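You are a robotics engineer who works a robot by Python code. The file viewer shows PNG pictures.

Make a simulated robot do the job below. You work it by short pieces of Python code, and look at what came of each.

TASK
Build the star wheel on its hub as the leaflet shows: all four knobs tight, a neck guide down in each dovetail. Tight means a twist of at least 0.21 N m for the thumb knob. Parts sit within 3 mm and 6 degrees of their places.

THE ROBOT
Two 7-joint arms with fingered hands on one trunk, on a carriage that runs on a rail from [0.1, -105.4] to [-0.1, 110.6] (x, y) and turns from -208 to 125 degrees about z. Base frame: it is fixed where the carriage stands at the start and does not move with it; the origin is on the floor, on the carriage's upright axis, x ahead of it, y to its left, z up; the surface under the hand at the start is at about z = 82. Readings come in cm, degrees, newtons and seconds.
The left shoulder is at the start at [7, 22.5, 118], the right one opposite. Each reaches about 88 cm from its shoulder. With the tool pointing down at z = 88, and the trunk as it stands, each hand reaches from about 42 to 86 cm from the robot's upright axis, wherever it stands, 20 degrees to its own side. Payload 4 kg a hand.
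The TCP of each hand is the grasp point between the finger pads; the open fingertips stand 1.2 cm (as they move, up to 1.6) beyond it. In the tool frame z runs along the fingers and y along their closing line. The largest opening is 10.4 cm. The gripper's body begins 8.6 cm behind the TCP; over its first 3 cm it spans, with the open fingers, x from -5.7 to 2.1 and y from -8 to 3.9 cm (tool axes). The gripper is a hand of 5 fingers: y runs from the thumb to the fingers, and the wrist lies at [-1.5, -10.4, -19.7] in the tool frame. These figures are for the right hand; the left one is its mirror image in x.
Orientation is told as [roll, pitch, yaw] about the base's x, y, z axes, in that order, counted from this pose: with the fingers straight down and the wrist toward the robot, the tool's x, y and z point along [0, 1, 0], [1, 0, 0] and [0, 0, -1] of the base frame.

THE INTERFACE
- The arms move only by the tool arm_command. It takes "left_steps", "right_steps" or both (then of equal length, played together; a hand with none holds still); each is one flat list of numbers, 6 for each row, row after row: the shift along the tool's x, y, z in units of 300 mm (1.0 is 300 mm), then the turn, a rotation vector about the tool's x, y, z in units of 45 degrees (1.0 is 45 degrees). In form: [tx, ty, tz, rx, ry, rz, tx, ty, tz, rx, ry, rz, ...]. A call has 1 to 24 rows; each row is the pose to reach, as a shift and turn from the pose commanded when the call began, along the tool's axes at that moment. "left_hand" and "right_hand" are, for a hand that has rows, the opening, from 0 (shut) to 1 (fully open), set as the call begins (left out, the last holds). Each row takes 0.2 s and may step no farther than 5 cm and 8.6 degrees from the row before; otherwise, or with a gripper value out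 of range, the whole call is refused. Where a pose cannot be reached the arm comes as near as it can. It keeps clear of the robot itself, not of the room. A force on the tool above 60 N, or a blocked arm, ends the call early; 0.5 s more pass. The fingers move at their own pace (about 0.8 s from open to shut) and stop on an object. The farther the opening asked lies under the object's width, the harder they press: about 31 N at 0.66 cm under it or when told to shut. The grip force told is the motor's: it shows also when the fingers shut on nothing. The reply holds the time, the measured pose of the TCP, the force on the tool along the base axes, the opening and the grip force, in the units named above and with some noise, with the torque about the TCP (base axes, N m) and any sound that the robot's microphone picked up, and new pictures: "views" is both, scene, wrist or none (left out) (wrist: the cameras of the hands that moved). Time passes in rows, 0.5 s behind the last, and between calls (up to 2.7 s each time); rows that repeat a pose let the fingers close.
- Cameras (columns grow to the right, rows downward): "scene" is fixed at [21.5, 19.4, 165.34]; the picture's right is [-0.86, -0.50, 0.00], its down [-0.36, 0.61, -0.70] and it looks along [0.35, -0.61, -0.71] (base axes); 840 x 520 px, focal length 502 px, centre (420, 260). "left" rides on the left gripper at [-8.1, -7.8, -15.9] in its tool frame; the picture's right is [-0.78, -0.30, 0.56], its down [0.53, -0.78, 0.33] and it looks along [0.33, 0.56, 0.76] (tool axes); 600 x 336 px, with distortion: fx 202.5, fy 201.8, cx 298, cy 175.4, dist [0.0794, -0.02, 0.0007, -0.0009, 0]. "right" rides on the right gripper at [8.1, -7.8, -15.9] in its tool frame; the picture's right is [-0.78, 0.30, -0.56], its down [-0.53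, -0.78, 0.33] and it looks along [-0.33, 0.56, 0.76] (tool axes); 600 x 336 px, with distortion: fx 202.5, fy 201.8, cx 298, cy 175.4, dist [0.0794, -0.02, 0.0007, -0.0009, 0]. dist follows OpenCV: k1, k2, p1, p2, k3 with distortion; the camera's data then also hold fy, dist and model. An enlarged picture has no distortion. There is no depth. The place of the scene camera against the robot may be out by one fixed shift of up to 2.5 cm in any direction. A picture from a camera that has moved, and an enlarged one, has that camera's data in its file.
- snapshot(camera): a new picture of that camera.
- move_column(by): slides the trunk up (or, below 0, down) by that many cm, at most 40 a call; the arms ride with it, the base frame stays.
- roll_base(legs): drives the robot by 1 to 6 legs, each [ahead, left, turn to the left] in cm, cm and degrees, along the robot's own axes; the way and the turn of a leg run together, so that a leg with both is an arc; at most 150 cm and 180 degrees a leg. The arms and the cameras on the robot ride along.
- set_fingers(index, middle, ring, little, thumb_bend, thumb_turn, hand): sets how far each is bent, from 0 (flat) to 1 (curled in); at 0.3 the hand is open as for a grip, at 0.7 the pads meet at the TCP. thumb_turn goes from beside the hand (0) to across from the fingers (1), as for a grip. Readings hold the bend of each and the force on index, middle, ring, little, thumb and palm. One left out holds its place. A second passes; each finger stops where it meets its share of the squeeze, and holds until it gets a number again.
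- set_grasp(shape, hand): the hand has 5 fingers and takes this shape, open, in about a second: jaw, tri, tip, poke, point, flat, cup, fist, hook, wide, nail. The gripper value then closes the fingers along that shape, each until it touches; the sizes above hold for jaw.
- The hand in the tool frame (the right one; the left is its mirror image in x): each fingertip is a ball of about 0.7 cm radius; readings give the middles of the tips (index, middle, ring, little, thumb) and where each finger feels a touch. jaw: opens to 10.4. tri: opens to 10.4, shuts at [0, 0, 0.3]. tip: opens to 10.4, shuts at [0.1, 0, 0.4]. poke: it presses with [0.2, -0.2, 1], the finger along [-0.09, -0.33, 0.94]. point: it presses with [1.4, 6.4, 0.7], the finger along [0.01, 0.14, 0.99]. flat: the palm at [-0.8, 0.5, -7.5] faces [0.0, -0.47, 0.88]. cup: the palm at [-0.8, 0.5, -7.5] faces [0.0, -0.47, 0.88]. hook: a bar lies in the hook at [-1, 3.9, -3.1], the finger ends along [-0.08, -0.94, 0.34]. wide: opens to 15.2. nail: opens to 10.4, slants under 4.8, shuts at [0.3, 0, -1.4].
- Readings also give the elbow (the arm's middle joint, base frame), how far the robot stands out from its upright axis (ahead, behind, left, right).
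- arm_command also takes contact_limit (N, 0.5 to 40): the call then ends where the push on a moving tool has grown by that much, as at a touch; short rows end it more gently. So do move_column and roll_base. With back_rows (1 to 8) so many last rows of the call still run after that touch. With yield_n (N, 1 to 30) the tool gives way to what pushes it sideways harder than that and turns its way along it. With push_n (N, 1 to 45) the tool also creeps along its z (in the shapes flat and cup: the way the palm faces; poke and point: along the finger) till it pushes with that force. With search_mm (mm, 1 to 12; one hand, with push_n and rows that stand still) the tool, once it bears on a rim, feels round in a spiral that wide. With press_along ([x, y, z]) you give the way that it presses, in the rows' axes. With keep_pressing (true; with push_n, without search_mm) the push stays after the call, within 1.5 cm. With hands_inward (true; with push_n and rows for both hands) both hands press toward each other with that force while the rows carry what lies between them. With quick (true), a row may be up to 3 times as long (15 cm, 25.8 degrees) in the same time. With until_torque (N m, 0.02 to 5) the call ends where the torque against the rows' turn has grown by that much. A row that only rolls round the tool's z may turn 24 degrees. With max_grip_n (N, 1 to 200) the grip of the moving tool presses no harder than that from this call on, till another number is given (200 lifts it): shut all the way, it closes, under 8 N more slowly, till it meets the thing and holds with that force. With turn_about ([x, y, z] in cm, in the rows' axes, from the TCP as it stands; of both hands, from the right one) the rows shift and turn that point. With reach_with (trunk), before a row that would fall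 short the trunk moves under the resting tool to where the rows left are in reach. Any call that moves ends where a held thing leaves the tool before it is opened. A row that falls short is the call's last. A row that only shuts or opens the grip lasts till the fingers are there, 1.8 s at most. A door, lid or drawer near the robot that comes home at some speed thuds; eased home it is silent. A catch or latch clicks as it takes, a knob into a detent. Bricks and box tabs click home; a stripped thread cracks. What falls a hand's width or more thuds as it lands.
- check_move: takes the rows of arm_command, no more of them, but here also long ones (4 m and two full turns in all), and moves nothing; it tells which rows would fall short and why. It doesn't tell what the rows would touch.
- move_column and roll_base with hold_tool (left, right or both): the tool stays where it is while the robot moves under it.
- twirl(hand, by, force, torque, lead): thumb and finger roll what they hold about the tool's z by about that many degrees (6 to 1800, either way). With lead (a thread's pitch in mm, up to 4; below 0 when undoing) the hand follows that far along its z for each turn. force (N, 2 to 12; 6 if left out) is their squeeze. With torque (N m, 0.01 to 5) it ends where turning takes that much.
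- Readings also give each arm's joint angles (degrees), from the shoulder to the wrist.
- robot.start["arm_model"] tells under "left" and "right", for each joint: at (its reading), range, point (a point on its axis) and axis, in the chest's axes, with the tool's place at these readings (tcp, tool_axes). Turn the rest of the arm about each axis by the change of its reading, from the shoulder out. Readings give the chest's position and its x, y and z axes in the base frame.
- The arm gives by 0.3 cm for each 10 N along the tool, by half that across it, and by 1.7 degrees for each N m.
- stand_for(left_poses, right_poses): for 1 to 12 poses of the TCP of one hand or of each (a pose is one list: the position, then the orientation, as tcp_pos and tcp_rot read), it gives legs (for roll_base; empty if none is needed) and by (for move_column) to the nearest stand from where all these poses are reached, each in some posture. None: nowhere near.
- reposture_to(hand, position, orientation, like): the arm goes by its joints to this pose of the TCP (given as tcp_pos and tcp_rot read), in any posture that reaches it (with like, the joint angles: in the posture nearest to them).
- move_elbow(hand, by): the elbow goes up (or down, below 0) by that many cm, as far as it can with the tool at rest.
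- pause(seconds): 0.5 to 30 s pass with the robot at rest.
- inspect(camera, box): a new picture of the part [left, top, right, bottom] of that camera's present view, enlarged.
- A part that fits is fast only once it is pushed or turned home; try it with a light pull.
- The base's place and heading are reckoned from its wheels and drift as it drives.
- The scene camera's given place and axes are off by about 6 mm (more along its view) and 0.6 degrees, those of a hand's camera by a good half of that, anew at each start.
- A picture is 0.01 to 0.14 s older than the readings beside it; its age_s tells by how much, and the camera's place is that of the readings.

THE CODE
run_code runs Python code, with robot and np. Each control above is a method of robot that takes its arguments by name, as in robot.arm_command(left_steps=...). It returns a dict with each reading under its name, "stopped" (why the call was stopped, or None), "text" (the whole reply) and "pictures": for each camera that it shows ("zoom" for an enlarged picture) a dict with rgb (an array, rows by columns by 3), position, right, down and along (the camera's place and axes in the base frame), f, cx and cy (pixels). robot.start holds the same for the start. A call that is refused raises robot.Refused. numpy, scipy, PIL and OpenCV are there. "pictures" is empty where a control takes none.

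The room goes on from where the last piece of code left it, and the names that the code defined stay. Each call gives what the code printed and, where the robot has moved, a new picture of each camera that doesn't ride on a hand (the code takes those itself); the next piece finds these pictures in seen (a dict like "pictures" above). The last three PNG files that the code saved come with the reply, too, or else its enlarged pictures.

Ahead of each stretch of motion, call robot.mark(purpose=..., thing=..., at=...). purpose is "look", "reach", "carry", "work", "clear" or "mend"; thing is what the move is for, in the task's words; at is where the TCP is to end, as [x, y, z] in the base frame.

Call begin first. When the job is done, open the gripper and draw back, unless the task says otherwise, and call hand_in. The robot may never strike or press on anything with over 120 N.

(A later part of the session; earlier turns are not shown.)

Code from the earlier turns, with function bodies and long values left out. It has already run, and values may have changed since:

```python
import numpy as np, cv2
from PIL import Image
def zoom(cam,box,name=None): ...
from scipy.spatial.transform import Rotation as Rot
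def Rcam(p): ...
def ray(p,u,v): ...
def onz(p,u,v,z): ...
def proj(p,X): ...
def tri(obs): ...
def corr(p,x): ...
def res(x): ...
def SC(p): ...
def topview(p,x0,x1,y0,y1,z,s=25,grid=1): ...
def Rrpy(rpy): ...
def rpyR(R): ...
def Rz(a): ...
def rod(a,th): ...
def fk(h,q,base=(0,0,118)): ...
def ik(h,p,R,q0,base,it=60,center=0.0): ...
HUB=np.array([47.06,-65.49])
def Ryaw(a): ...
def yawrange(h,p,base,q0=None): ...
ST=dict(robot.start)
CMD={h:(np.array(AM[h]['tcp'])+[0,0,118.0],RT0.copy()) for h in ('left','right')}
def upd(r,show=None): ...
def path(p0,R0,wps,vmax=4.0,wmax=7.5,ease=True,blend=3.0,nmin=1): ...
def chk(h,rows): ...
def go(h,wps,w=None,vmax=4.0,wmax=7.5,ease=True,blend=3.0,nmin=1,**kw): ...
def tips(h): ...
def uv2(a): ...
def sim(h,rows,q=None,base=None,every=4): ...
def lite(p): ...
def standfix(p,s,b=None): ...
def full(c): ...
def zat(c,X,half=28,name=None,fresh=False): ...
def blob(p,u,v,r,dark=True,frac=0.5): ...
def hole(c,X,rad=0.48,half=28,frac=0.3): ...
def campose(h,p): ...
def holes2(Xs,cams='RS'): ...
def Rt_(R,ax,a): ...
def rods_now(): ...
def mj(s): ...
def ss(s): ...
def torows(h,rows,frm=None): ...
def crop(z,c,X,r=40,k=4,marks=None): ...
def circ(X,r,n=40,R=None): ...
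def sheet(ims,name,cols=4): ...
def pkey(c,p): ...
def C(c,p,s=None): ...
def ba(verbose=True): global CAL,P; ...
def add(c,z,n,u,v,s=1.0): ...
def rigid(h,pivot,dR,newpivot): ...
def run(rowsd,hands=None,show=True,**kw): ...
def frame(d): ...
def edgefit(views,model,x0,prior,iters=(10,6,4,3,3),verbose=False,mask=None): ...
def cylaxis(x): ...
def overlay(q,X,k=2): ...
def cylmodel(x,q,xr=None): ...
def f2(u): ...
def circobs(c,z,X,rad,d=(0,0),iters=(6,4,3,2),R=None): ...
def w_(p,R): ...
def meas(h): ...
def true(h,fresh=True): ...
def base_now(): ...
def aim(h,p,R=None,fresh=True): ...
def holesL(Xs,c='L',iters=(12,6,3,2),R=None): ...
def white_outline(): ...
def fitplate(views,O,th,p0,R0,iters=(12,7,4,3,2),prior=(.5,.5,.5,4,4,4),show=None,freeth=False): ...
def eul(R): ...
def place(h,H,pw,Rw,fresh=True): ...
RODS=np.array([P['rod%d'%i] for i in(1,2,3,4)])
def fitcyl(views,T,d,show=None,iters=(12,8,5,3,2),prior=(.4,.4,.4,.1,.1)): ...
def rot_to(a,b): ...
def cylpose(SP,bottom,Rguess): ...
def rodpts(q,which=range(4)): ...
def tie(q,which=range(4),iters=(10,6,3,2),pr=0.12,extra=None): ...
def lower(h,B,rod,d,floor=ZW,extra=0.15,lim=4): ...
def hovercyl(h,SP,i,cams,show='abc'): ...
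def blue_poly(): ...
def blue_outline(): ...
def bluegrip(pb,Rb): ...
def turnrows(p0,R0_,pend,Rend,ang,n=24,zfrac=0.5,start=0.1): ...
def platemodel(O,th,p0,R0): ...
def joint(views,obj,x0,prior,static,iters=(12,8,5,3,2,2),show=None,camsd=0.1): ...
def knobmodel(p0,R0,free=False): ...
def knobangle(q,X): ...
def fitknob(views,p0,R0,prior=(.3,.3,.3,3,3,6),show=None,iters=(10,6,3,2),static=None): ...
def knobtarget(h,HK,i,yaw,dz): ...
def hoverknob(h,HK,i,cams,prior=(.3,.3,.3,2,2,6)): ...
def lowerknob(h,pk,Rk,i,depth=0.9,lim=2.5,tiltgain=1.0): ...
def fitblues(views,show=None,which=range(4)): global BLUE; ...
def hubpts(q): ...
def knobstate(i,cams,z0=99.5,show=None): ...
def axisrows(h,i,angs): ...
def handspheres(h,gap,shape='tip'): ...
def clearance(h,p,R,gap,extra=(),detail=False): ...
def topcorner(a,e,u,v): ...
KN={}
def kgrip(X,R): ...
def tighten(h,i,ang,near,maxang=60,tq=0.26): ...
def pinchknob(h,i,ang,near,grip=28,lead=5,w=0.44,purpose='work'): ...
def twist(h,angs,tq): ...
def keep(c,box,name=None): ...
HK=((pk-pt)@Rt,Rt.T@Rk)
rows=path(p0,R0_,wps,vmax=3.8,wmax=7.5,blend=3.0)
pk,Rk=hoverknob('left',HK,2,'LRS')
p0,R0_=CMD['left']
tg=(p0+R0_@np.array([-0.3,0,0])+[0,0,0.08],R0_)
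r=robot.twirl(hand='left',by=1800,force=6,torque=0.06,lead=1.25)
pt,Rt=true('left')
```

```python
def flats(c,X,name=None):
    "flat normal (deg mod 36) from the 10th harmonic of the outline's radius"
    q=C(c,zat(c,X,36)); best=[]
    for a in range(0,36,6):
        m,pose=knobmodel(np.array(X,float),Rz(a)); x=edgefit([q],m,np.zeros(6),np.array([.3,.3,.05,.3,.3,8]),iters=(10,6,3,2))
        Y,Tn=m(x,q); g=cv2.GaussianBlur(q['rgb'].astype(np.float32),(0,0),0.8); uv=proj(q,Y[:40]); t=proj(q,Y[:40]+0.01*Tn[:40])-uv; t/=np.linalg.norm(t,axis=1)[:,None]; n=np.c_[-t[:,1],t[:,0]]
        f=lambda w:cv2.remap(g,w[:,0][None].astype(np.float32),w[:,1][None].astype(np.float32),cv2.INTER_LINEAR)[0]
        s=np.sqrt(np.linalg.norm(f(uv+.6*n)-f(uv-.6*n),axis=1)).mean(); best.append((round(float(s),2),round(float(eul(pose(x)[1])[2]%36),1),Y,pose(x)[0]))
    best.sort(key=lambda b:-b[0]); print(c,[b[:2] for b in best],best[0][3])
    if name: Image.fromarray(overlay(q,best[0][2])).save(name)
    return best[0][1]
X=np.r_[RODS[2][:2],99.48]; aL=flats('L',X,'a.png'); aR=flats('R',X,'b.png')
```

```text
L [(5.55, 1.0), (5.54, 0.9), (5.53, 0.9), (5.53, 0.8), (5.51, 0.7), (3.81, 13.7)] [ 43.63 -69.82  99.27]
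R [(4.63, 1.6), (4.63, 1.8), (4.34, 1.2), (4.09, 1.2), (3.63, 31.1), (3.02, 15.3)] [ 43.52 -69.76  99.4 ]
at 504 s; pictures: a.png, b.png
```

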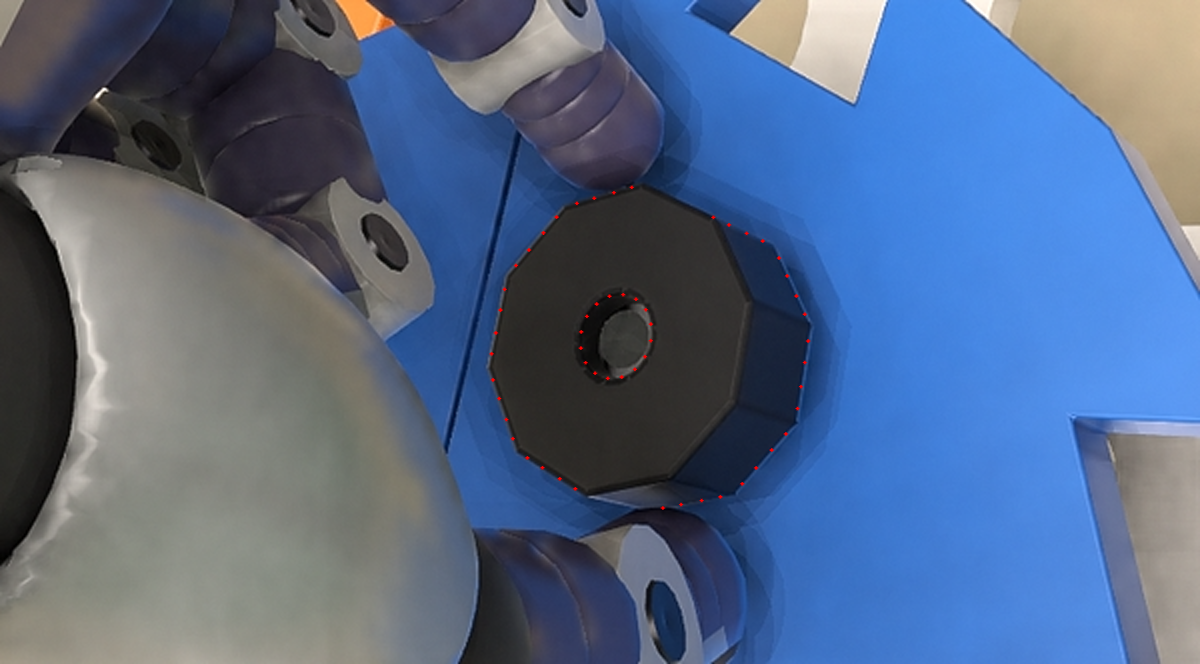

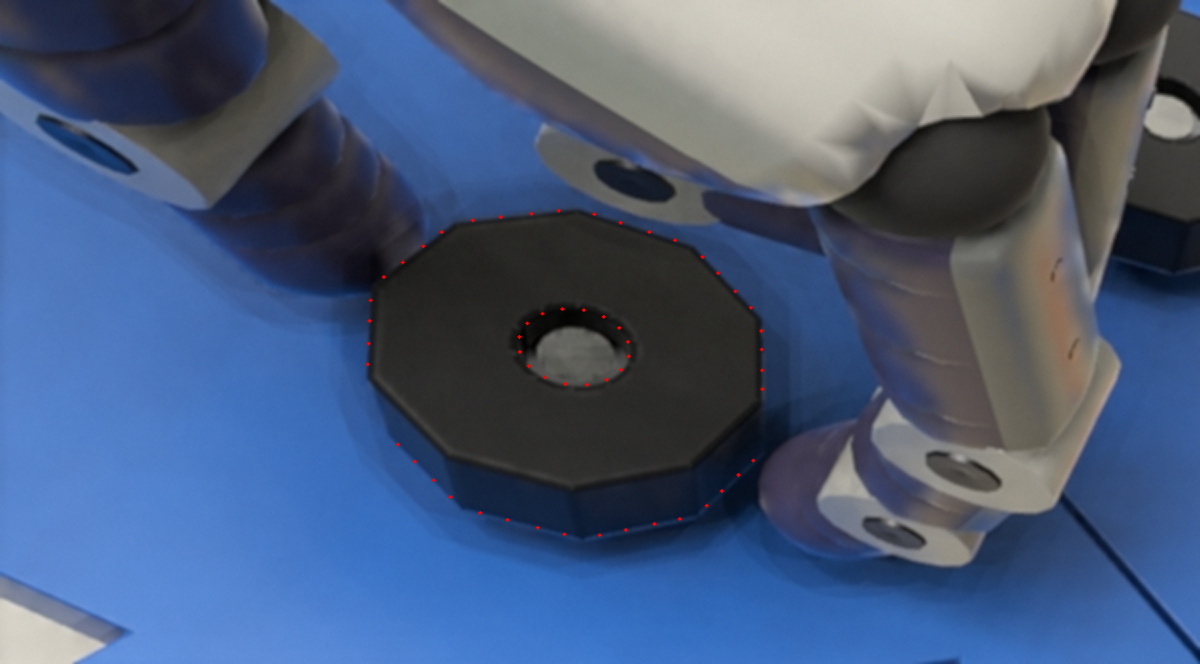

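```python
def setpinch(h,i,yaw,w=0.42):
    R=Ryaw(yaw); pw=np.r_[RODS[i][:2],99.15]-R@np.array([-0.03,-0.14,0])
    robot.mark(purpose='work',thing='knob: tighten it',at=list(map(float,pw)))
    tg=aim(h,pw,R); rows=[CMD[h]]+path(*CMD[h],[tg],vmax=1,wmax=7,ease=False,nmin=2)
    run({h:rows},{h:w})
    pt,Rt=true(h); e=(np.r_[RODS[i][:2],99.15]-pt)@Rt-[-0.03,-0.14,0]; print('off',e)
    return e
e=setpinch('left',2,-31)
```

```text
t=506.2 stop=None left: pos [43.81, -69.8, 99.09] rot [0.3, 0.0, -30.8] F [0.1, 0.1, 0.0] T [-0.04, 0.02, 0.0] w 4.39 g 0.0 ff [0.0, 0.0, 0.0, 0.0, 0.0, 0.1]
   q [80.7, 16.8, -80.1, 117.3, 48.6, -93.1, 76.4] elbow [45.46, -33.17, 113.32] chest [-0.14, -54.29, 118.16]
  EXTRA: ["left joints allow a turn about the tool's z of: [230.0, -110.0]"]
off [-0.01 -0.06 -0.04]
at 506 s; pictures: scene
```

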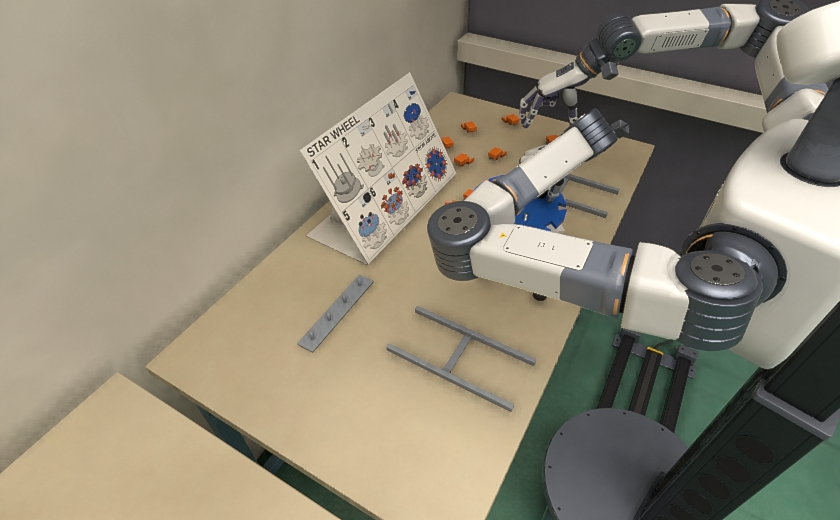

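```python
r=run({'left':[CMD['left']]*5},{'left':0.0},max_grip_n=28)
T0=ST['left_torque'][2]
r=twist('left',np.arange(3,45.1,3),0.3-max(T0,0))
a2=flats('L',np.r_[RODS[2][:2],99.48],'a.png')
```

```text
t=508.7 stop=None left: pos [43.88, -69.62, 99.05] rot [0.3, 0.0, -30.8] F [-0.1, 1.3, -0.8] T [-0.01, 0.01, 0.09] w 2.52 g 26.5 ff [19.0, 0.1, 0.1, 0.0, 19.5, 0.1]
   q [80.7, 16.8, -80.1, 117.3, 48.7, -93.2, 76.4] elbow [45.46, -33.17, 113.32] chest [-0.13, -54.23, 118.16]
  EXTRA: ["left joints allow a turn about the tool's z of: [230.0, -110.0]"]
t=514.1 stop=None left: pos [44.22, -69.71, 99.15] rot [0.0, -0.2, -75.1] F [5.3, 3.2, 0.6] T [0.02, -0.01, 0.28] w 2.19 g 27.9 ff [26.5, 0.0, 0.0, 0.0, 24.1, 0.0]
   q [80.1, 26.0, -77.9, 112.3, 70.0, -66.0, 24.1] elbow [44.73, -27.99, 113.08] chest [0.23, -54.35, 118.17]
  EXTRA: ["left joints allow a turn about the tool's z of: [180.0, -150.0]"]
[-0.05, 1.72, 0.29] [-0.08, -2.07, 0.25] [[-0.11, 1.43, 0.26], None, None, None, [-0.09, -1.61, 0.18]]
L [(4.94, 7.6), (4.94, 8.0), (4.94, 7.8), (4.93, 7.7), (4.8, 8.0), (3.69, 21.6)] [ 43.75 -69.74  99.39]
at 514 s; pictures: scene, a.png
```

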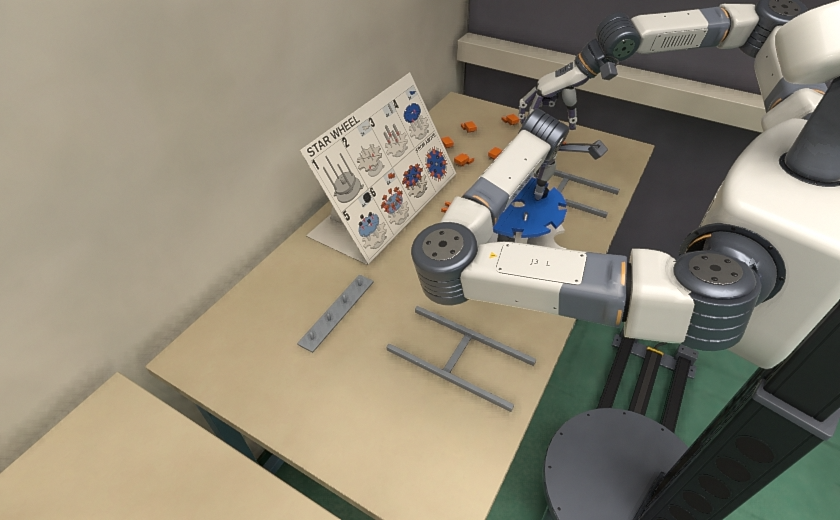

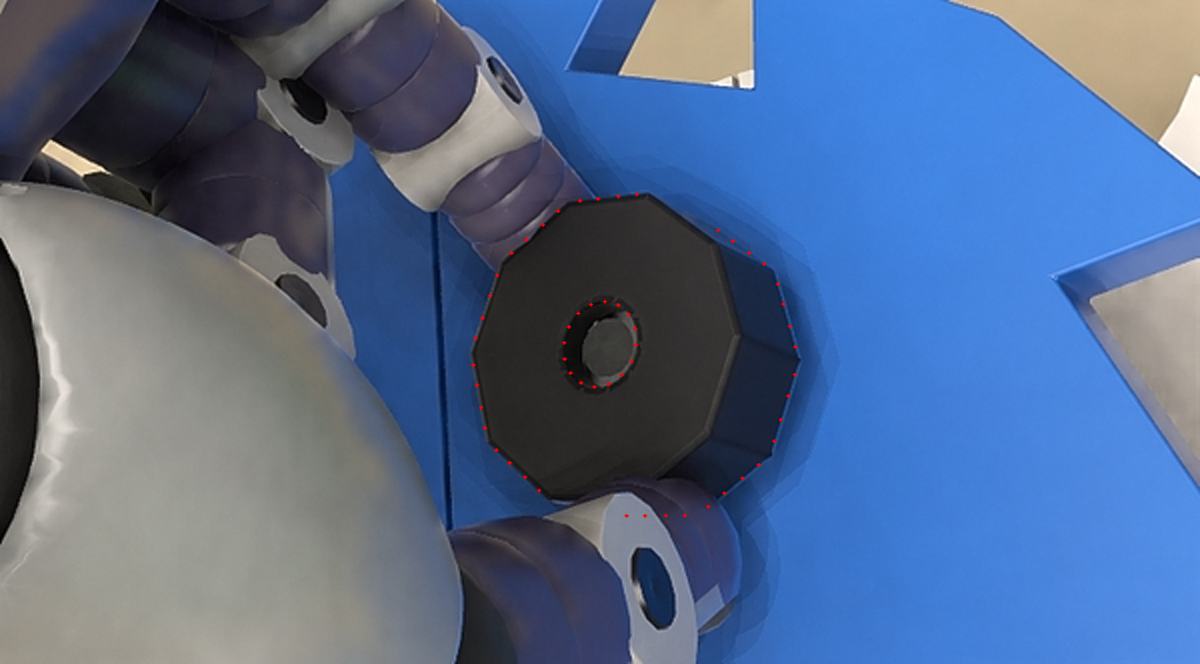

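```python
r=robot.pause(seconds=0.6); upd(r,'left'); print([l for l in r['text'].split('\n') if 'mean' in l or 'torque' in l])
a3=flats('L',np.r_[RODS[2][:2],99.48])
XD=KN['kD'][0]
for yaw in (11.8,30,36,40,44,47.8):
    RD=Ryaw(yaw); pD=kgrip(XD,RD); print(yaw,clearance('left',pD,RD,4.4,detail=True))
```

```text
t=514.7 stop=None left: pos [44.21, -69.71, 99.15] rot [0.0, -0.2, -75.1] F [5.8, 3.2, -0.1] T [0.04, -0.01, 0.32] w 2.19 g 28.3 ff [26.5, 0.0, 0.0, 0.1, 24.1, 0.0]
   q [80.1, 26.0, -77.9, 112.3, 70.0, -66.0, 24.0] elbow [44.73, -27.99, 113.08] chest [0.22, -54.36, 118.17]
['left_mean force: [5.97, 2.67, -0.13]', 'left_torque: [0.04, -0.01, 0.32]', 'right_mean force: [-0.28, -0.12, -0.07]', 'right_torque: [-0.02, 0.0, 0.01]']
L [(5.02, 7.6), (5.01, 7.5), (4.99, 7.4), (4.98, 7.5), (4.67, 4.8), (3.79, 24.9)] [ 43.75 -69.74  99.38]
11.8 {'white': -0.8, 'blue': 2.7, 'knobs': 4.0, 'table': 0.4, 'leaf': 33.7}
30 {'white': 0.4, 'blue': 2.1, 'knobs': 4.5, 'table': 0.4, 'leaf': 34.1}
36 {'white': 0.7, 'blue': 1.2, 'knobs': 4.7, 'table': 0.4, 'leaf': 34.3}
40 {'white': 0.9, 'blue': 0.7, 'knobs': 4.7, 'table': 0.4, 'leaf': 34.4}
44 {'white': 1.1, 'blue': 0.4, 'knobs': 3.9, 'table': 0.4, 'leaf': 34.6}
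47.8 {'white': 1.3, 'blue': 0.2, 'knobs': 3.2, 'table': 0.4, 'leaf': 34.8}
at 515 s; pictures: scene, 813_zoom.png
```

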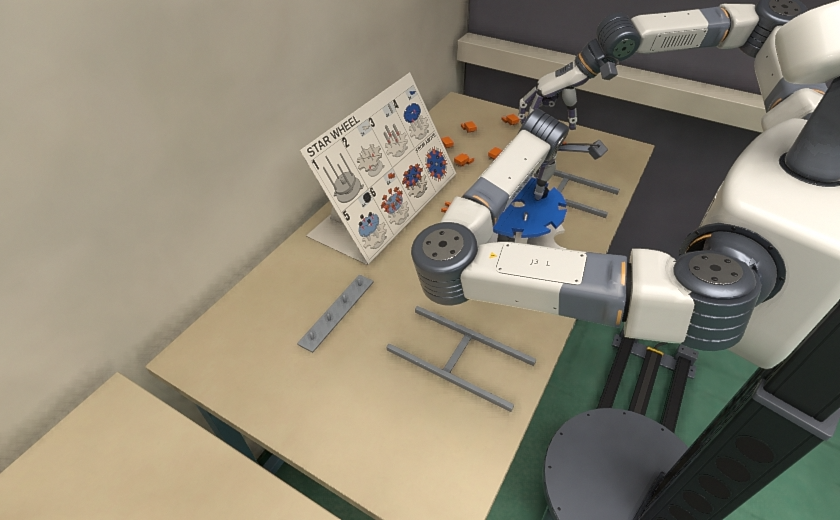

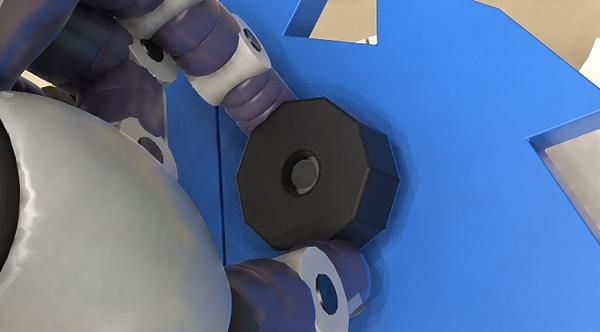

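```python
base=(ST['chest position'][1],ST['robot x, y, heading'][2],ST['chest position'][2]); q0=np.array(ST['left_joint angles'],float)
res=[]
for yaw in (47.8,11.8,-24.2,-60.2,-96.2,-132.2,-168.2):
    for t in (-40,-30,-20,-10,0,10,20,30,40):
      for tx in (-10,0,10):
        R=Ryaw(yaw)@Rot.from_euler('yx',[t,tx],degrees=True).as_matrix(); p=kgrip(XD,R)
        c=clearance('left',p,R,4.4)
        if c>0.5:
            q,e=ik('left',p,R,q0,base,it=120,center=0.2); res.append((yaw,t,tx,c,clearance('left',p,R,4.4,detail=True),round(e,2),q.round()))
for x in res: print(x)
```

```text
(47.8, -40, -10, np.float64(0.5247479140486877), {'white': 3.2, 'blue': 9.4, 'knobs': 8.1, 'table': 0.0, 'leaf': 35.4}, 0.0, array([   7.,   20.,  -76.,  130.,  -53., -113.,  125.]))
(47.8, -40, 0, np.float64(0.9415787440024121), {'white': 3.6, 'blue': 8.9, 'knobs': 8.4, 'table': 0.4, 'leaf': 35.4}, 0.0, array([  10.,   23.,  -74.,  134.,  -40., -113.,  132.]))
(47.8, -30, -10, np.float64(0.529671015309545), {'white': 2.9, 'blue': 7.3, 'knobs': 8.0, 'table': 0.0, 'leaf': 35.4}, 0.01, array([  -0.,   11.,  -65.,  129.,  -56., -112.,  107.]))
(47.8, -30, 0, np.float64(0.9385793151824504), {'white': 3.2, 'blue': 6.5, 'knobs': 8.2, 'table': 0.4, 'leaf': 35.4}, 0.01, array([   0.,   13.,  -60.,  133.,  -44., -112.,  110.]))
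(47.8, -20, -10, np.float64(0.5332984176318536), {'white': 2.5, 'blue': 4.9, 'knobs': 7.7, 'table': 0.0, 'leaf': 35.5}, 0.0, array([  -5.,    2.,  -56.,  126.,  -60., -113.,   92.]))
(47.8, -20, 0, np.float64(0.9363692986724164), {'white': 2.7, 'blue': 4.2, 'knobs': 7.9, 'table': 0.4, 'leaf': 35.3}, 3.43, array([  67.,   24., -106.,  133.,   34., -113.,  170.]))
(47.8, -10, -10, np.float64(0.5355199042315764), {'white': 1.9, 'blue': 2.5, 'knobs': 6.8, 'table': 0.0, 'leaf': 35.4}, 4.44, array([  80.,   12., -114.,  122.,   57., -113.,  170.]))
(47.8, -10, 0, np.float64(0.9350158447056163), {'white': 2.2, 'blue': 2.0, 'knobs': 6.3, 'table': 0.4, 'leaf': 35.1}, 2.48, array([  74.,   18., -107.,  127.,   51., -113.,  170.]))
(11.8, -40, -10, np.float64(0.5247479140486877), {'white': 1.5, 'blue': 8.4, 'knobs': 6.3, 'table': 0.0, 'leaf': 34.4}, 0.0, array([ 14.,  46., -77., 140., -34., -77., 122.]))
(11.8, -40, 0, np.float64(0.9415787440024121), {'white': 1.8, 'blue': 8.1, 'knobs': 6.5, 'table': 0.4, 'leaf': 34.1}, 0.0, array([ 19.,  48., -75., 142., -19., -76., 124.]))
(11.8, -30, -10, np.float64(0.529671015309545), {'white': 1.1, 'blue': 6.9, 'knobs': 6.1, 'table': 0.0, 'leaf': 34.3}, 0.0, array([ 26.,  41., -86., 141., -26., -94., 117.]))
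(11.8, -30, 0, np.float64(0.9385793151824504), {'white': 1.2, 'blue': 6.5, 'knobs': 6.2, 'table': 0.4, 'leaf': 34.0}, 0.08, array([ 31.,  43., -83., 142.,  -9., -91., 121.]))
(11.8, -20, -10, np.float64(0.5332984176318536), {'white': 0.6, 'blue': 5.6, 'knobs': 5.8, 'table': 0.0, 'leaf': 34.3}, 0.0, array([  36.,   34.,  -91.,  140.,  -16., -108.,  115.]))
(11.8, -20, 0, np.float64(0.6258587492875833), {'white': 0.6, 'blue': 5.1, 'knobs': 5.7, 'table': 0.4, 'leaf': 34.0}, 0.0, array([  40.,   37.,  -87.,  141.,    0., -104.,  119.]))
(-60.2, 40, -10, np.float64(0.5247479140486877), {'white': 0.9, 'blue': 4.4, 'knobs': 5.6, 'table': 0.0, 'leaf': 35.7}, 0.0, array([  57.,   27., -117.,  138.,  -19., -105.,   55.]))
(-60.2, 40, 0, np.float64(0.5879151055448817), {'white': 0.6, 'blue': 3.4, 'knobs': 4.8, 'table': 0.4, 'leaf': 35.7}, 0.0, array([  64.,   22., -116.,  137.,   -1., -107.,   55.]))
(-96.2, 20, -10, np.float64(0.5332984176318536), {'white': 0.6, 'blue': 2.9, 'knobs': 4.5, 'table': 0.0, 'leaf': 36.0}, 0.0, array([ 51.,  58., -91., 137.,  26., -36.,   7.]))
(-96.2, 30, -10, np.float64(0.529671015309545), {'white': 1.3, 'blue': 4.2, 'knobs': 5.6, 'table': 0.0, 'leaf': 37.2}, 0.0, array([ 48.,  57., -94., 140.,   3., -41.,  16.]))
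(-96.2, 30, 0, np.float64(0.9385793151824504), {'white': 1.1, 'blue': 3.6, 'knobs': 5.3, 'table': 0.4, 'leaf': 37.2}, 0.01, array([ 56.,  50., -99., 141.,  12., -55.,  13.]))
(-96.2, 40, -10, np.float64(0.5247479140486877), {'white': 2.1, 'blue': 5.6, 'knobs': 6.8, 'table': 0.0, 'leaf': 37.2}, 0.0, array([ 44.,  56., -99., 141., -17., -46.,  23.]))
(-96.2, 40, 0, np.float64(0.9415787440024121), {'white': 2.0, 'blue': 5.1, 'knobs': 6.5, 'table': 0.4, 'leaf': 37.2}, 0.11, array([  55.,   49., -106.,  142.,   -7.,  -60.,   18.]))
(-132.2, 20, -10, np.float64(0.5332984176318536), {'white': 0.8, 'blue': 3.0, 'knobs': 4.9, 'table': 0.0, 'leaf': 33.5}, 0.0, array([ 59.,  56., -89., 123.,  99., -39., -76.]))
(-132.2, 20, 0, np.float64(0.8292463281979601), {'white': 0.8, 'blue': 2.9, 'knobs': 5.1, 'table': 0.4, 'leaf': 35.3}, 0.0, array([ 64.,  53., -93., 127.,  81., -43., -58.]))
(-132.2, 30, -10, np.float64(0.529671015309545), {'white': 1.6, 'blue': 4.5, 'knobs': 6.0, 'table': 0.0, 'leaf': 35.3}, 0.0, array([ 63.,  60., -99., 127.,  95., -24., -81.]))
(-132.2, 30, 0, np.float64(0.9385793151824504), {'white': 1.6, 'blue': 4.8, 'knobs': 6.2, 'table': 0.4, 'leaf': 35.6}, 0.0, array([ 65.,  57., -99., 131.,  69., -32., -56.]))
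(-132.2, 40, -10, np.float64(0.5247479140486877), {'white': 2.5, 'blue': 6.2, 'knobs': 7.2, 'table': 0.0, 'leaf': 35.6}, 0.0, array([  85.,   56., -131.,  129.,   75.,    2.,  -66.]))
(-132.2, 40, 0, np.float64(0.9415787440024121), {'white': 2.5, 'blue': 6.5, 'knobs': 7.4, 'table': 0.4, 'leaf': 35.6}, 0.0, array([  65.,   60., -105.,  134.,   50.,  -21.,  -50.]))
(-168.2, 20, -10, np.float64(0.5332984176318536), {'white': 0.8, 'blue': 0.8, 'knobs': 4.1, 'table': 0.0, 'leaf': 27.1}, 0.01, array([  56.,   43.,  -79.,  107.,  114.,  -74., -108.]))
(-168.2, 20, 0, np.float64(0.8625871219439827), {'white': 0.9, 'blue': 1.4, 'knobs': 4.6, 'table': 0.4, 'leaf': 30.9}, 0.0, array([  61.,   44.,  -84.,  114.,  104.,  -68., -102.]))
(-168.2, 30, -10, np.float64(0.529671015309545), {'white': 1.4, 'blue': 3.2, 'knobs': 5.5, 'table': 0.0, 'leaf': 27.4}, 0.0, array([  53.,   48.,  -77.,  109.,  116.,  -67., -118.]))
(-168.2, 30, 0, np.float64(0.9385793151824504), {'white': 1.4, 'blue': 3.6, 'knobs': 6.2, 'table': 0.4, 'leaf': 31.0}, 0.0, array([  59.,   50.,  -84.,  116.,  107.,  -60., -113.]))
(-168.2, 40, -10, np.float64(0.5247479140486877), {'white': 2.1, 'blue': 5.3, 'knobs': 6.6, 'table': 0.0, 'leaf': 27.6}, 0.0, array([  49.,   52.,  -76.,  111.,  121.,  -61., -131.]))
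(-168.2, 40, 0, np.float64(0.9415787440024121), {'white': 2.0, 'blue': 5.8, 'knobs': 6.7, 'table': 0.4, 'leaf': 30.8}, 0.01, array([  55.,   54.,  -84.,  117.,  112.,  -53., -126.]))
at 515 s; pictures: none, as the robot has not moved
```

```python
def armclear(h,q,base):
    pts=fk(h,q,base)[2]; e,w=pts[3],pts[5]; X=np.r_[np.linspace(pts[1],e,8),np.linspace(e,w,10)]; r=5.5
    rad=np.hypot(*(X[:,:2]-HUB).T); d=np.hypot(np.maximum(0,rad-13),np.maximum(0,X[:,2]-100))-r
    tb=np.where(X[:,0]>20,X[:,2]-82-r,99)
    return round(d.min(),1),round(tb.min(),1)
def simc(h,rows,gap,q=None,extra=()):
    q=np.array(ST[h+'_joint angles'] if q is None else q,float); base=(ST['chest position'][1],ST['robot x, y, heading'][2],ST['chest position'][2])
    for i,(p,R) in enumerate(rows):
        q,e=ik(h,p,R,q,base,center=0.2)
        print(i,p.round(1),rpyR(R).round(),'e%.2f'%e,q.round(),'elb',fk(h,q,base)[2][3].round(),'arm',armclear(h,q,base),list(clearance(h,p,R,gap,extra,detail=True).values()))
    return q
RD=Ryaw(-132.2)@Rot.from_euler('y',34,degrees=True).as_matrix(); pD=kgrip(XD,RD); out=np.r_[(XD[:2]-HUB)/np.linalg.norm(XD[:2]-HUB),0]
p0,R0_=CMD['left']; Ry=lambda a,t:Ryaw(a)@Rot.from_euler('y',t,degrees=True).as_matrix()
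wps=[(p0+[0,0,3],R0_),(np.r_[XD[:2],101]+out*1.5,Ry(-115,20)),(pD+out*2.5+[0,0,8],RD),(pD+out*1.2+[0,0,2.2],RD)]
rowsD=[CMD['left']]*2+path(p0,R0_,wps,vmax=3.5,wmax=7.5,blend=2.0)
simc('left',rowsD+[(pD,RD)],4.6); print(chk('left',rowsD+[(pD,RD)]))
```

```text
0 [ 43.8 -69.9  99.2] [ -0.   0. -76.] e0.00 [ 80.  26. -78. 112.  71. -66.  23.] elb [ 45. -28. 113.] arm (np.float64(11.9), np.float64(25.6)) [9.9, 0.5, 0.5, 16.0, 31.7]
1 [ 43.8 -69.9  99.2] [ -0.   0. -76.] e0.00 [ 80.  26. -77. 112.  71. -67.  23.] elb [ 45. -28. 113.] arm (np.float64(11.9), np.float64(25.4)) [9.9, 0.5, 0.5, 16.0, 31.7]
2 [ 43.8 -69.9 100.4] [ -0.   0. -76.] e0.00 [ 81.  25. -76. 112.  72. -68.  23.] elb [ 45. -28. 114.] arm (np.float64(12.9), np.float64(26.1)) [11.2, 1.8, 0.7, 17.2, 32.3]
3 [ 43.3 -69.  102. ] [  1.  -0. -78.] e0.00 [ 82.  27. -75. 114.  74. -68.  21.] elb [ 45. -27. 114.] arm (np.float64(14.4), np.float64(26.9)) [12.7, 3.3, 1.4, 18.8, 33.7]
4 [ 41.9 -66.8 101.9] [  4.  -1. -84.] e0.00 [ 82.  31. -75. 119.  75. -67.  16.] elb [ 44. -25. 114.] arm (np.float64(14.9), np.float64(26.8)) [12.7, 3.3, 1.4, 18.7, 35.5]
5 [ 40.5 -64.5 101.7] [  7.  -2. -90.] e0.00 [ 81.  35. -74. 125.  76. -66.  10.] elb [ 44. -22. 114.] arm (np.float64(15.3), np.float64(26.6)) [12.5, 3.1, 1.7, 18.5, 37.3]
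6 [ 39.1 -62.1 101.6] [ 10.  -2. -96.] e0.00 [ 80.  40. -73. 130.  78. -65.   3.] elb [ 42. -20. 114.] arm (np.float64(15.8), np.float64(26.4)) [12.3, 2.9, 2.7, 18.4, 38.5]
7 [ 37.7 -59.8 101.4] [  13.   -2. -102.] e0.01 [ 78.  45. -72. 135.  79. -64.  -4.] elb [ 41. -17. 114.] arm (np.float64(16.2), np.float64(26.2)) [12.1, 2.8, 4.6, 18.2, 39.5]
8 [ 36.3 -57.5 101.2] [  17.   -1. -108.] e0.01 [ 77.  50. -71. 139.  82. -62. -12.] elb [ 40. -15. 114.] arm (np.float64(17.0), np.float64(26.0)) [12.2, 3.3, 6.0, 18.0, 40.5]
9 [ 35.  -55.4 100.7] [  20.   -0. -114.] e0.27 [ 75.  54. -70. 142.  85. -61. -21.] elb [ 38. -13. 113.] arm (np.float64(17.6), np.float64(25.8)) [11.9, 4.7, 7.9, 17.5, 41.2]
10 [ 34.4 -54.7  98.5] [  24.   -0. -120.] e1.05 [ 71.  58. -72. 142.  85. -56. -33.] elb [ 36. -11. 112.] arm (np.float64(15.8), np.float64(24.8)) [10.1, 5.0, 8.7, 15.4, 40.6]
11 [ 34.1 -54.5  95.6] [  28.   -1. -125.] e1.20 [ 66.  60. -75. 142.  82. -50. -44.] elb [ 35. -10. 111.] arm (np.float64(13.7), np.float64(23.5)) [7.9, 5.7, 8.3, 12.5, 39.7]
12 [ 33.9 -54.3  92.8] [  32.   -0. -130.] e0.87 [ 60.  63. -78. 142.  78. -44. -55.] elb [ 33.  -8. 110.] arm (np.float64(12.5), np.float64(22.5)) [5.9, 5.6, 8.7, 9.6, 38.9]
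13 [ 34.  -54.4  89.8] [  34.    0. -132.] e0.01 [ 53.  63. -78. 142.  70. -41. -58.] elb [ 32.  -8. 108.] arm (np.float64(11.6), np.float64(19.5)) [4.1, 5.3, 8.7, 6.6, 37.9]
14 [ 34.5 -54.8  87. ] [  34.    0. -132.] e0.01 [ 48.  61. -77. 138.  68. -40. -61.] elb [ 31.  -9. 106.] arm (np.float64(10.1), np.float64(16.7)) [3.3, 5.4, 8.1, 3.9, 37.0]
15 [ 34.7 -55.   85.8] [  34.    0. -132.] e0.01 [ 44.  60. -76. 137.  67. -40. -62.] elb [ 31.  -9. 105.] arm (np.float64(9.6), np.float64(15.5)) [3.4, 5.9, 7.8, 2.6, 36.7]
16 [ 35.6 -55.8  83.6] [  34.    0. -132.] e0.00 [ 41.  57. -75. 132.  66. -40. -65.] elb [ 31. -10. 104.] arm (np.float64(8.2), np.float64(13.3)) [2.0, 5.4, 6.7, 0.4, 35.6]
left hand would fall short: row 11, 12, 13 (row 11: joint 4 at its end (1 is at the shoulder); short by 1.2 cm and 3.0 degrees; another posture of the arm reaches the last pose; with reach_with the robot looks for a place from which the rows are in reach)
left fingertips at the last pose, as now bent (base frame): [[34.6, -57.1, 83.2], [33.8, -53.9, 88.9], [34.6, -54.4, 90.4], [35.3, -54.7, 91.4], [37.0, -54.2, 83.3]]
at 515 s; pictures: scene
```

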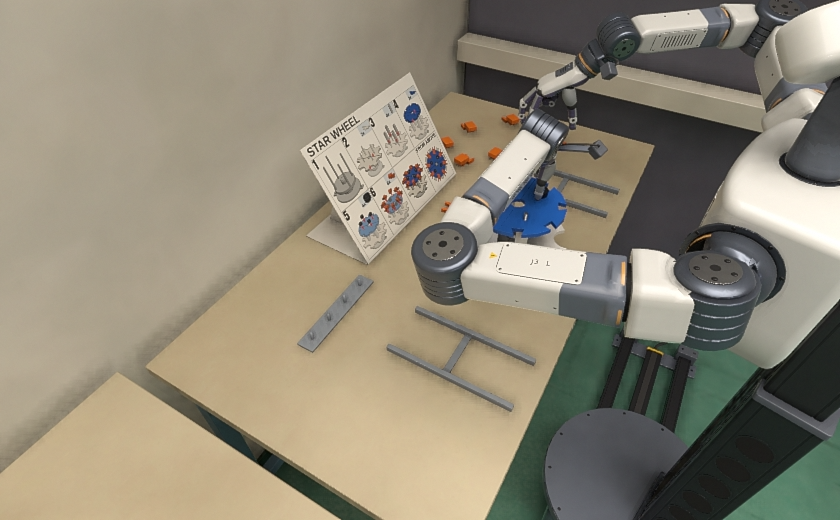

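```python
RD=Ry(-132.2,32); pD=kgrip(XD,RD)
wps=[(p0+[0,0,3],R0_),(np.r_[XD[:2],100.5]+out*0.3,Ry(-130,12)),(pD+out*1.0+[0,0,8],Ry(-135,26)),(pD+out*0.8+[0,0,2.2],RD)]
rowsD=[CMD['left']]*2+path(p0,R0_,wps,vmax=3.5,wmax=7.5,blend=2.0)
simc('left',rowsD+[(pD,RD)],4.6); print(chk('left',rowsD+[(pD,RD)]))
```

```text
0 [ 43.8 -69.9  99.2] [ -0.   0. -76.] e0.00 [ 80.  26. -78. 112.  71. -66.  23.] elb [ 45. -28. 113.] arm (np.float64(11.9), np.float64(25.6)) [9.9, 0.5, 0.5, 16.0, 31.7]
1 [ 43.8 -69.9  99.2] [ -0.   0. -76.] e0.00 [ 80.  26. -77. 112.  71. -67.  23.] elb [ 45. -28. 113.] arm (np.float64(11.9), np.float64(25.4)) [9.9, 0.5, 0.5, 16.0, 31.7]
2 [ 43.8 -69.9 100.5] [ -0.   0. -76.] e0.00 [ 81.  25. -76. 112.  72. -68.  23.] elb [ 45. -28. 114.] arm (np.float64(12.9), np.float64(26.1)) [11.2, 1.8, 0.7, 17.3, 32.3]
3 [ 43.4 -69.2 102. ] [  0.  -0. -78.] e0.00 [ 82.  27. -75. 113.  75. -68.  20.] elb [ 45. -27. 114.] arm (np.float64(14.3), np.float64(26.9)) [12.7, 3.3, 1.5, 18.8, 33.6]
4 [ 42.4 -67.5 101.9] [  2.  -1. -85.] e0.00 [ 81.  30. -74. 116.  78. -67.  13.] elb [ 44. -26. 114.] arm (np.float64(14.6), np.float64(26.6)) [12.7, 3.3, 1.3, 18.7, 34.8]
5 [ 41.4 -65.7 101.7] [  3.  -1. -92.] e0.00 [ 80.  33. -73. 119.  82. -66.   5.] elb [ 44. -24. 114.] arm (np.float64(14.7), np.float64(26.1)) [12.4, 3.0, 1.4, 18.5, 36.0]
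6 [ 40.4 -63.9 101.5] [  5.  -1. -99.] e0.00 [ 79.  36. -72. 121.  85. -66.  -4.] elb [ 43. -22. 113.] arm (np.float64(14.9), np.float64(25.7)) [12.2, 2.8, 1.3, 18.3, 37.1]
7 [ 39.4 -62.2 101.3] [   6.   -1. -105.] e0.00 [ 77.  39. -71. 124.  89. -66. -12.] elb [ 42. -20. 113.] arm (np.float64(15.1), np.float64(25.2)) [12.0, 2.6, 1.9, 18.1, 37.7]
8 [ 38.4 -60.4 101.1] [   8.   -1. -112.] e0.00 [ 76.  42. -69. 126.  93. -66. -20.] elb [ 42. -19. 112.] arm (np.float64(15.3), np.float64(24.8)) [11.8, 2.4, 3.2, 17.9, 38.3]
9 [ 37.3 -58.6 100.9] [  10.   -1. -119.] e0.00 [ 74.  44. -68. 128.  96. -67. -29.] elb [ 41. -17. 112.] arm (np.float64(15.5), np.float64(24.4)) [11.6, 2.6, 4.7, 17.7, 38.9]
10 [ 36.3 -56.9 100.6] [  11.   -0. -125.] e0.00 [ 73.  47. -66. 130. 100. -69. -37.] elb [ 40. -16. 112.] arm (np.float64(15.8), np.float64(24.1)) [11.6, 3.7, 6.3, 17.5, 39.5]
11 [ 35.6 -55.7  99.4] [  14.   -0. -131.] e0.00 [ 70.  50. -66. 132. 100. -68. -44.] elb [ 39. -15. 111.] arm (np.float64(15.0), np.float64(23.3)) [10.6, 4.4, 7.1, 16.2, 39.5]
12 [ 35.3 -55.4  96.3] [  19.   -0. -132.] e0.00 [ 64.  53. -67. 135.  94. -64. -50.] elb [ 37. -13. 109.] arm (np.float64(12.8), np.float64(21.6)) [7.8, 4.5, 6.1, 13.2, 38.5]
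13 [ 35.  -55.2  93.1] [  24.   -0. -134.] e0.01 [ 57.  55. -68. 136.  87. -58. -56.] elb [ 35. -12. 107.] arm (np.float64(10.8), np.float64(19.9)) [5.1, 3.3, 6.3, 10.0, 37.7]
14 [ 34.9 -55.2  89.9] [  28.    0. -134.] e0.01 [ 50.  57. -69. 137.  80. -52. -61.] elb [ 33. -10. 106.] arm (np.float64(9.4), np.float64(18.3)) [3.0, 3.4, 6.9, 6.8, 37.0]
15 [ 35.  -55.3  87.1] [  31.    0. -133.] e0.01 [ 44.  58. -70. 136.  72. -47. -62.] elb [ 31. -10. 104.] arm (np.float64(8.8), np.float64(16.9)) [2.7, 4.6, 7.1, 3.9, 36.5]
16 [ 35.  -55.3  85.8] [  32.    0. -132.] e0.01 [ 40.  58. -69. 135.  69. -45. -63.] elb [ 31. -10. 104.] arm (np.float64(8.7), np.float64(15.8)) [3.1, 5.2, 7.2, 2.6, 36.3]
17 [ 35.6 -55.8  83.6] [  32.    0. -132.] e0.00 [ 38.  56. -69. 132.  68. -45. -66.] elb [ 30. -10. 102.] arm (np.float64(7.7), np.float64(13.6)) [1.8, 5.1, 6.4, 0.4, 35.6]
every row is in reach
left fingertips at the last pose, as now bent (base frame): [[34.6, -57.1, 83.2], [34.0, -54.0, 89.0], [34.8, -54.5, 90.4], [35.5, -54.9, 91.5], [37.0, -54.2, 83.3]]
at 515 s; pictures: scene
```

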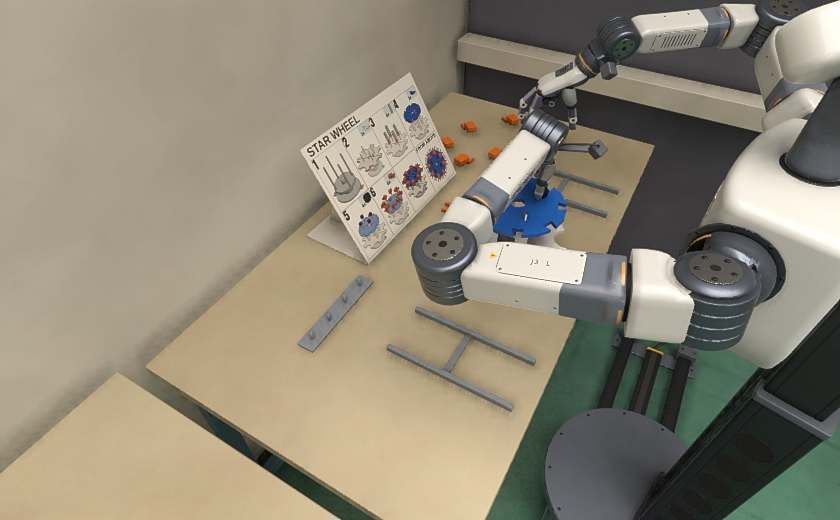

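```python
robot.mark(purpose='reach',thing='last knob',at=list(map(float,pD)))
r=run({'left':rowsD},{'left':0.46},max_grip_n=10)
pt,Rt=true('left'); print('true',pt,rpyR(Rt))
vs=[C('L',zat('L',XD,30))]
pkD,RkD=fitknob(vs[:1],XD,Rz(KN['kD'][1]),prior=(.3,.3,.05,.1,.1,6),show='a'); print(pkD,eul(RkD),'in tool',(pkD-pt)@Rt)
Image.fromarray(full('L')['rgb']).save('b.png')
```

```text
t=520.2 stop=None left: pos [35.06, -55.17, 85.48] rot [31.9, 0.2, -132.2] F [0.1, 0.7, 0.0] T [0.0, -0.02, 0.04] w 4.86 g 0.1 ff [0.0, 0.1, 0.1, 0.0, 0.0, 0.1]
   q [48.6, 59.2, -78.8, 135.4, 68.5, -41.0, -60.7] elbow [32.13, -9.63, 106.08] chest [-0.0, -54.28, 118.12]
  EXTRA: ["left joints allow a turn about the tool's z of: [180.0, -110.0]"]
true [ 34.83 -55.23  85.65] [  32.1     0.07 -132.12]
edgefit n 41 inl 41 med 0.14
  shifts [[-0.0, 0.0, 0.0]]
[ 35.8  -55.8   83.93] [-0.01  0.01 12.09] in tool [ 0.02 -0.23  2.05]
at 520 s; pictures: scene, a.png, b.png
```

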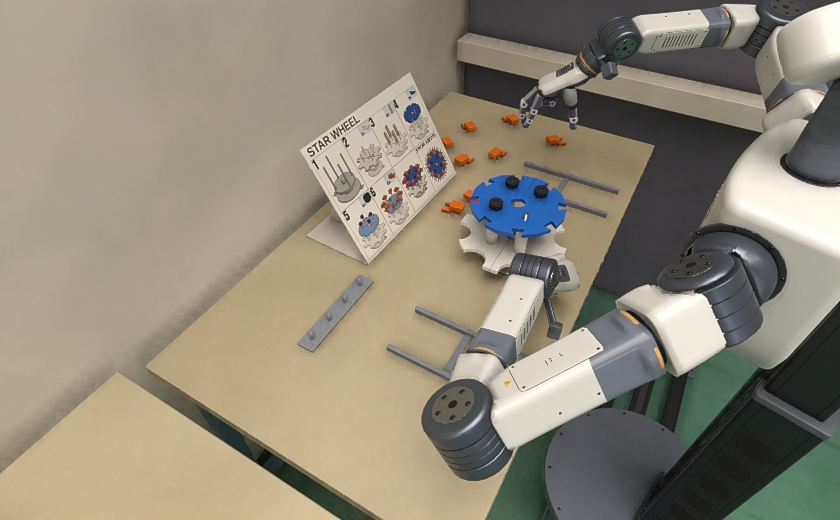

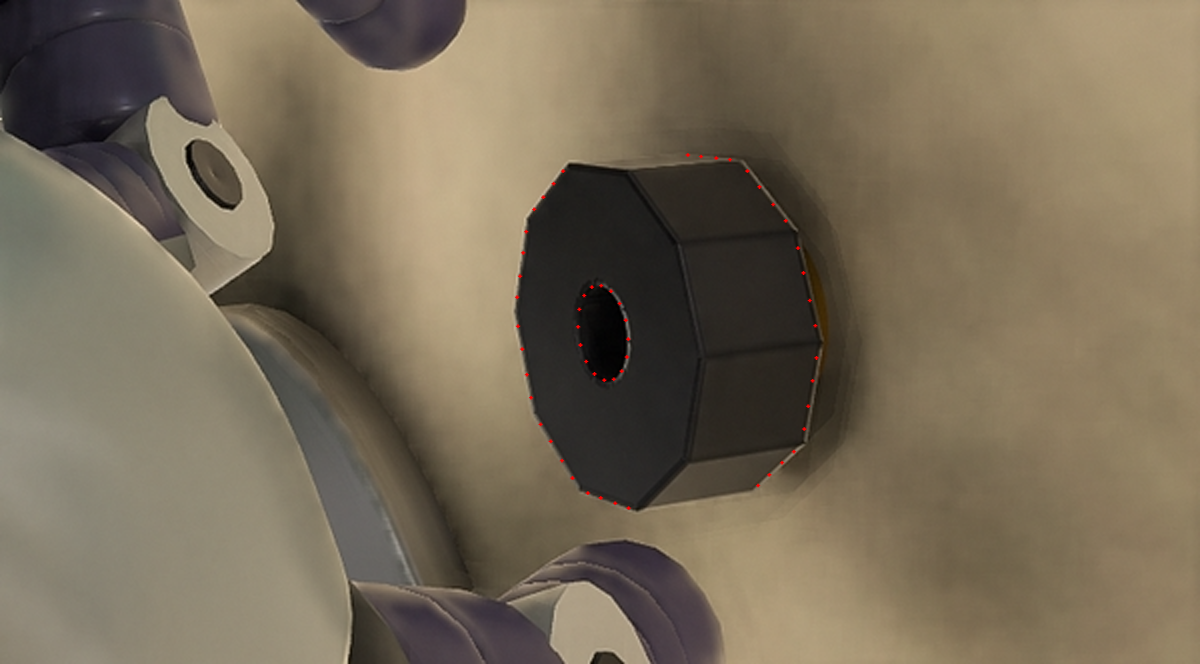

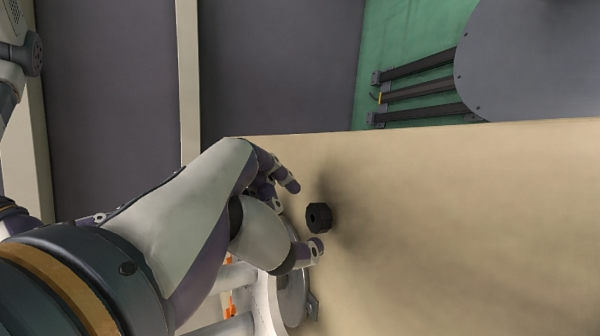

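```python
tg=aim('left',kgrip(pkD,RD),RD)
r=go('left',[tg],vmax=1.2)
r=run({'left':[CMD['left']]},{'left':0.0},max_grip_n=10)
print(ST['left_fingertips'][0],ST['left_fingertips'][4])
pt,Rt=true('left'); pk,Rk=fitknob([C('L',zat('L',pkD,30))],pkD,RkD,prior=(.3,.3,.05,1,1,6),show='a'); HK=((pk-pt)@Rt,Rt.T@Rk); print(pk,eul(Rk),HK[0])
tg=knobtarget('left',HK,1,-100,1.0); p0,R0_=CMD['left']; print(tg[0],rpyR(tg[1]))
wps=[(p0+out*0.8+[0,0,2.2],R0_),(p0+out*1.0+[0,0,8],Ry(-135,27)),(np.r_[XD[:2],102.0]-out*1.0,Ry(-130,20)),(tg[0]+out*2+[0,0,1.2],Ry(-106,30)),tg]
rows=path(p0,R0_,wps,vmax=3.5,wmax=7.5,blend=2.5)
simc('left',rows,3); print(chk('left',rows))
```

```text
t=521.3 stop=None left: pos [35.83, -55.86, 83.62] rot [31.9, 0.1, -132.1] F [-0.6, 0.1, -0.8] T [-0.01, -0.01, 0.01] w 4.86 g 0.0 ff [0.0, 0.0, 0.0, 0.1, 0.1, 0.0]
   q [48.5, 57.2, -81.4, 131.7, 67.7, -38.8, -62.4] elbow [32.55, -10.28, 104.98] chest [0.05, -54.33, 118.13]
  EXTRA: ["left joints allow a turn about the tool's z of: [210.0, -130.0]"]
t=523.1 stop=None left: pos [35.82, -55.85, 83.64] rot [31.9, 0.1, -132.1] F [-0.3, -0.3, -0.7] T [-0.01, 0.0, -0.02] w 2.65 g 9.5 ff [8.0, 0.0, 0.0, 0.1, 8.0, 0.0]
   q [48.5, 57.2, -81.3, 131.7, 67.7, -38.8, -62.4] elbow [32.55, -10.28, 104.98] chest [0.04, -54.32, 118.13]
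  EXTRA: ["left joints allow a turn about the tool's z of: [210.0, -130.0]"]
[-0.1, 1.8, 0.43] [0.01, -2.26, 0.25]
edgefit n 37 inl 36 med 0.2
  shifts [[0.0, 0.0, 0.0]]
[ 35.83 -55.55  84.02] [ 0.39  0.1  11.7 ] [ 0.16 -0.22 -0.25]
[ 43.65 -61.35 101.93] [  32.27   -0.22 -100.19]
0 [ 35.4 -55.6  84.9] [  32.   -0. -132.] e0.00 [ 47.  58. -78. 134.  69. -41. -62.] elb [ 32. -10. 105.] arm (np.float64(8.1), np.float64(15.0)) [2.7, 4.9, 6.7, 1.8, 36.3]
1 [ 35.1 -55.3  87.7] [  30.   -0. -133.] e0.01 [ 49.  58. -74. 136.  74. -46. -61.] elb [ 32. -10. 106.] arm (np.float64(8.8), np.float64(18.0)) [2.5, 4.1, 6.9, 4.6, 36.9]
2 [ 35.1 -55.3  90.9] [  28.    0. -135.] e0.01 [ 53.  57. -70. 137.  82. -53. -60.] elb [ 34. -11. 107.] arm (np.float64(9.8), np.float64(19.0)) [3.3, 3.3, 6.7, 7.7, 37.5]
3 [ 35.3 -55.5  94. ] [  25.   -0. -134.] e0.01 [ 57.  55. -66. 137.  87. -58. -56.] elb [ 35. -11. 107.] arm (np.float64(11.4), np.float64(19.8)) [5.6, 3.7, 6.2, 10.9, 38.1]
4 [ 35.8 -55.9  97.1] [  23.   -0. -132.] e0.01 [ 61.  53. -63. 136.  91. -62. -51.] elb [ 37. -13. 108.] arm (np.float64(13.5), np.float64(20.9)) [8.3, 3.6, 6.4, 14.0, 38.7]
5 [ 36.3 -56.3 100.2] [  21.   -0. -131.] e0.00 [ 66.  51. -61. 135.  95. -66. -46.] elb [ 38. -14. 110.] arm (np.float64(15.8), np.float64(22.2)) [11.1, 3.6, 6.2, 17.0, 39.5]
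6 [ 37.3 -56.9 102. ] [  21.    0. -127.] e0.00 [ 69.  49. -61. 134.  95. -67. -41.] elb [ 39. -15. 111.] arm (np.float64(17.2), np.float64(23.2)) [12.8, 4.0, 5.7, 18.8, 39.6]
7 [ 38.7 -57.8 102.4] [  24.    0. -121.] e0.01 [ 71.  48. -62. 134.  88. -66. -33.] elb [ 39. -15. 111.] arm (np.float64(17.4), np.float64(23.6)) [13.2, 3.8, 4.4, 19.2, 38.8]
8 [ 40.1 -58.8 102.7] [  26.    0. -115.] e0.01 [ 72.  47. -64. 135.  80. -65. -25.] elb [ 40. -16. 111.] arm (np.float64(17.2), np.float64(23.9)) [13.5, 4.1, 3.2, 19.5, 37.8]
9 [ 41.6 -59.7 102.9] [  29.    0. -108.] e0.01 [ 73.  45. -65. 135.  71. -65. -17.] elb [ 40. -17. 112.] arm (np.float64(16.8), np.float64(24.0)) [13.7, 4.3, 2.5, 19.7, 36.7]
10 [ 43.  -60.8 102.5] [  31.   -0. -103.] e0.01 [ 73.  43. -68. 135.  62. -67.  -9.] elb [ 41. -18. 111.] arm (np.float64(15.7), np.float64(23.7)) [13.3, 3.9, 2.0, 19.3, 35.4]
11 [ 43.6 -61.3 101.9] [  32.   -0. -100.] e0.01 [ 73.  41. -69. 135.  58. -67.  -6.] elb [ 41. -19. 111.] arm (np.float64(14.9), np.float64(23.5)) [12.7, 3.3, 1.5, 18.8, 34.7]
every row is in reach
left fingertips at the last pose, as now bent (base frame): [[43.4, -63.1, 101.5], [41.7, -60.5, 106.8], [42.6, -60.4, 108.3], [43.3, -60.4, 109.4], [44.2, -59.1, 101.6]]
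at 523 s; pictures: scene, a.png
```

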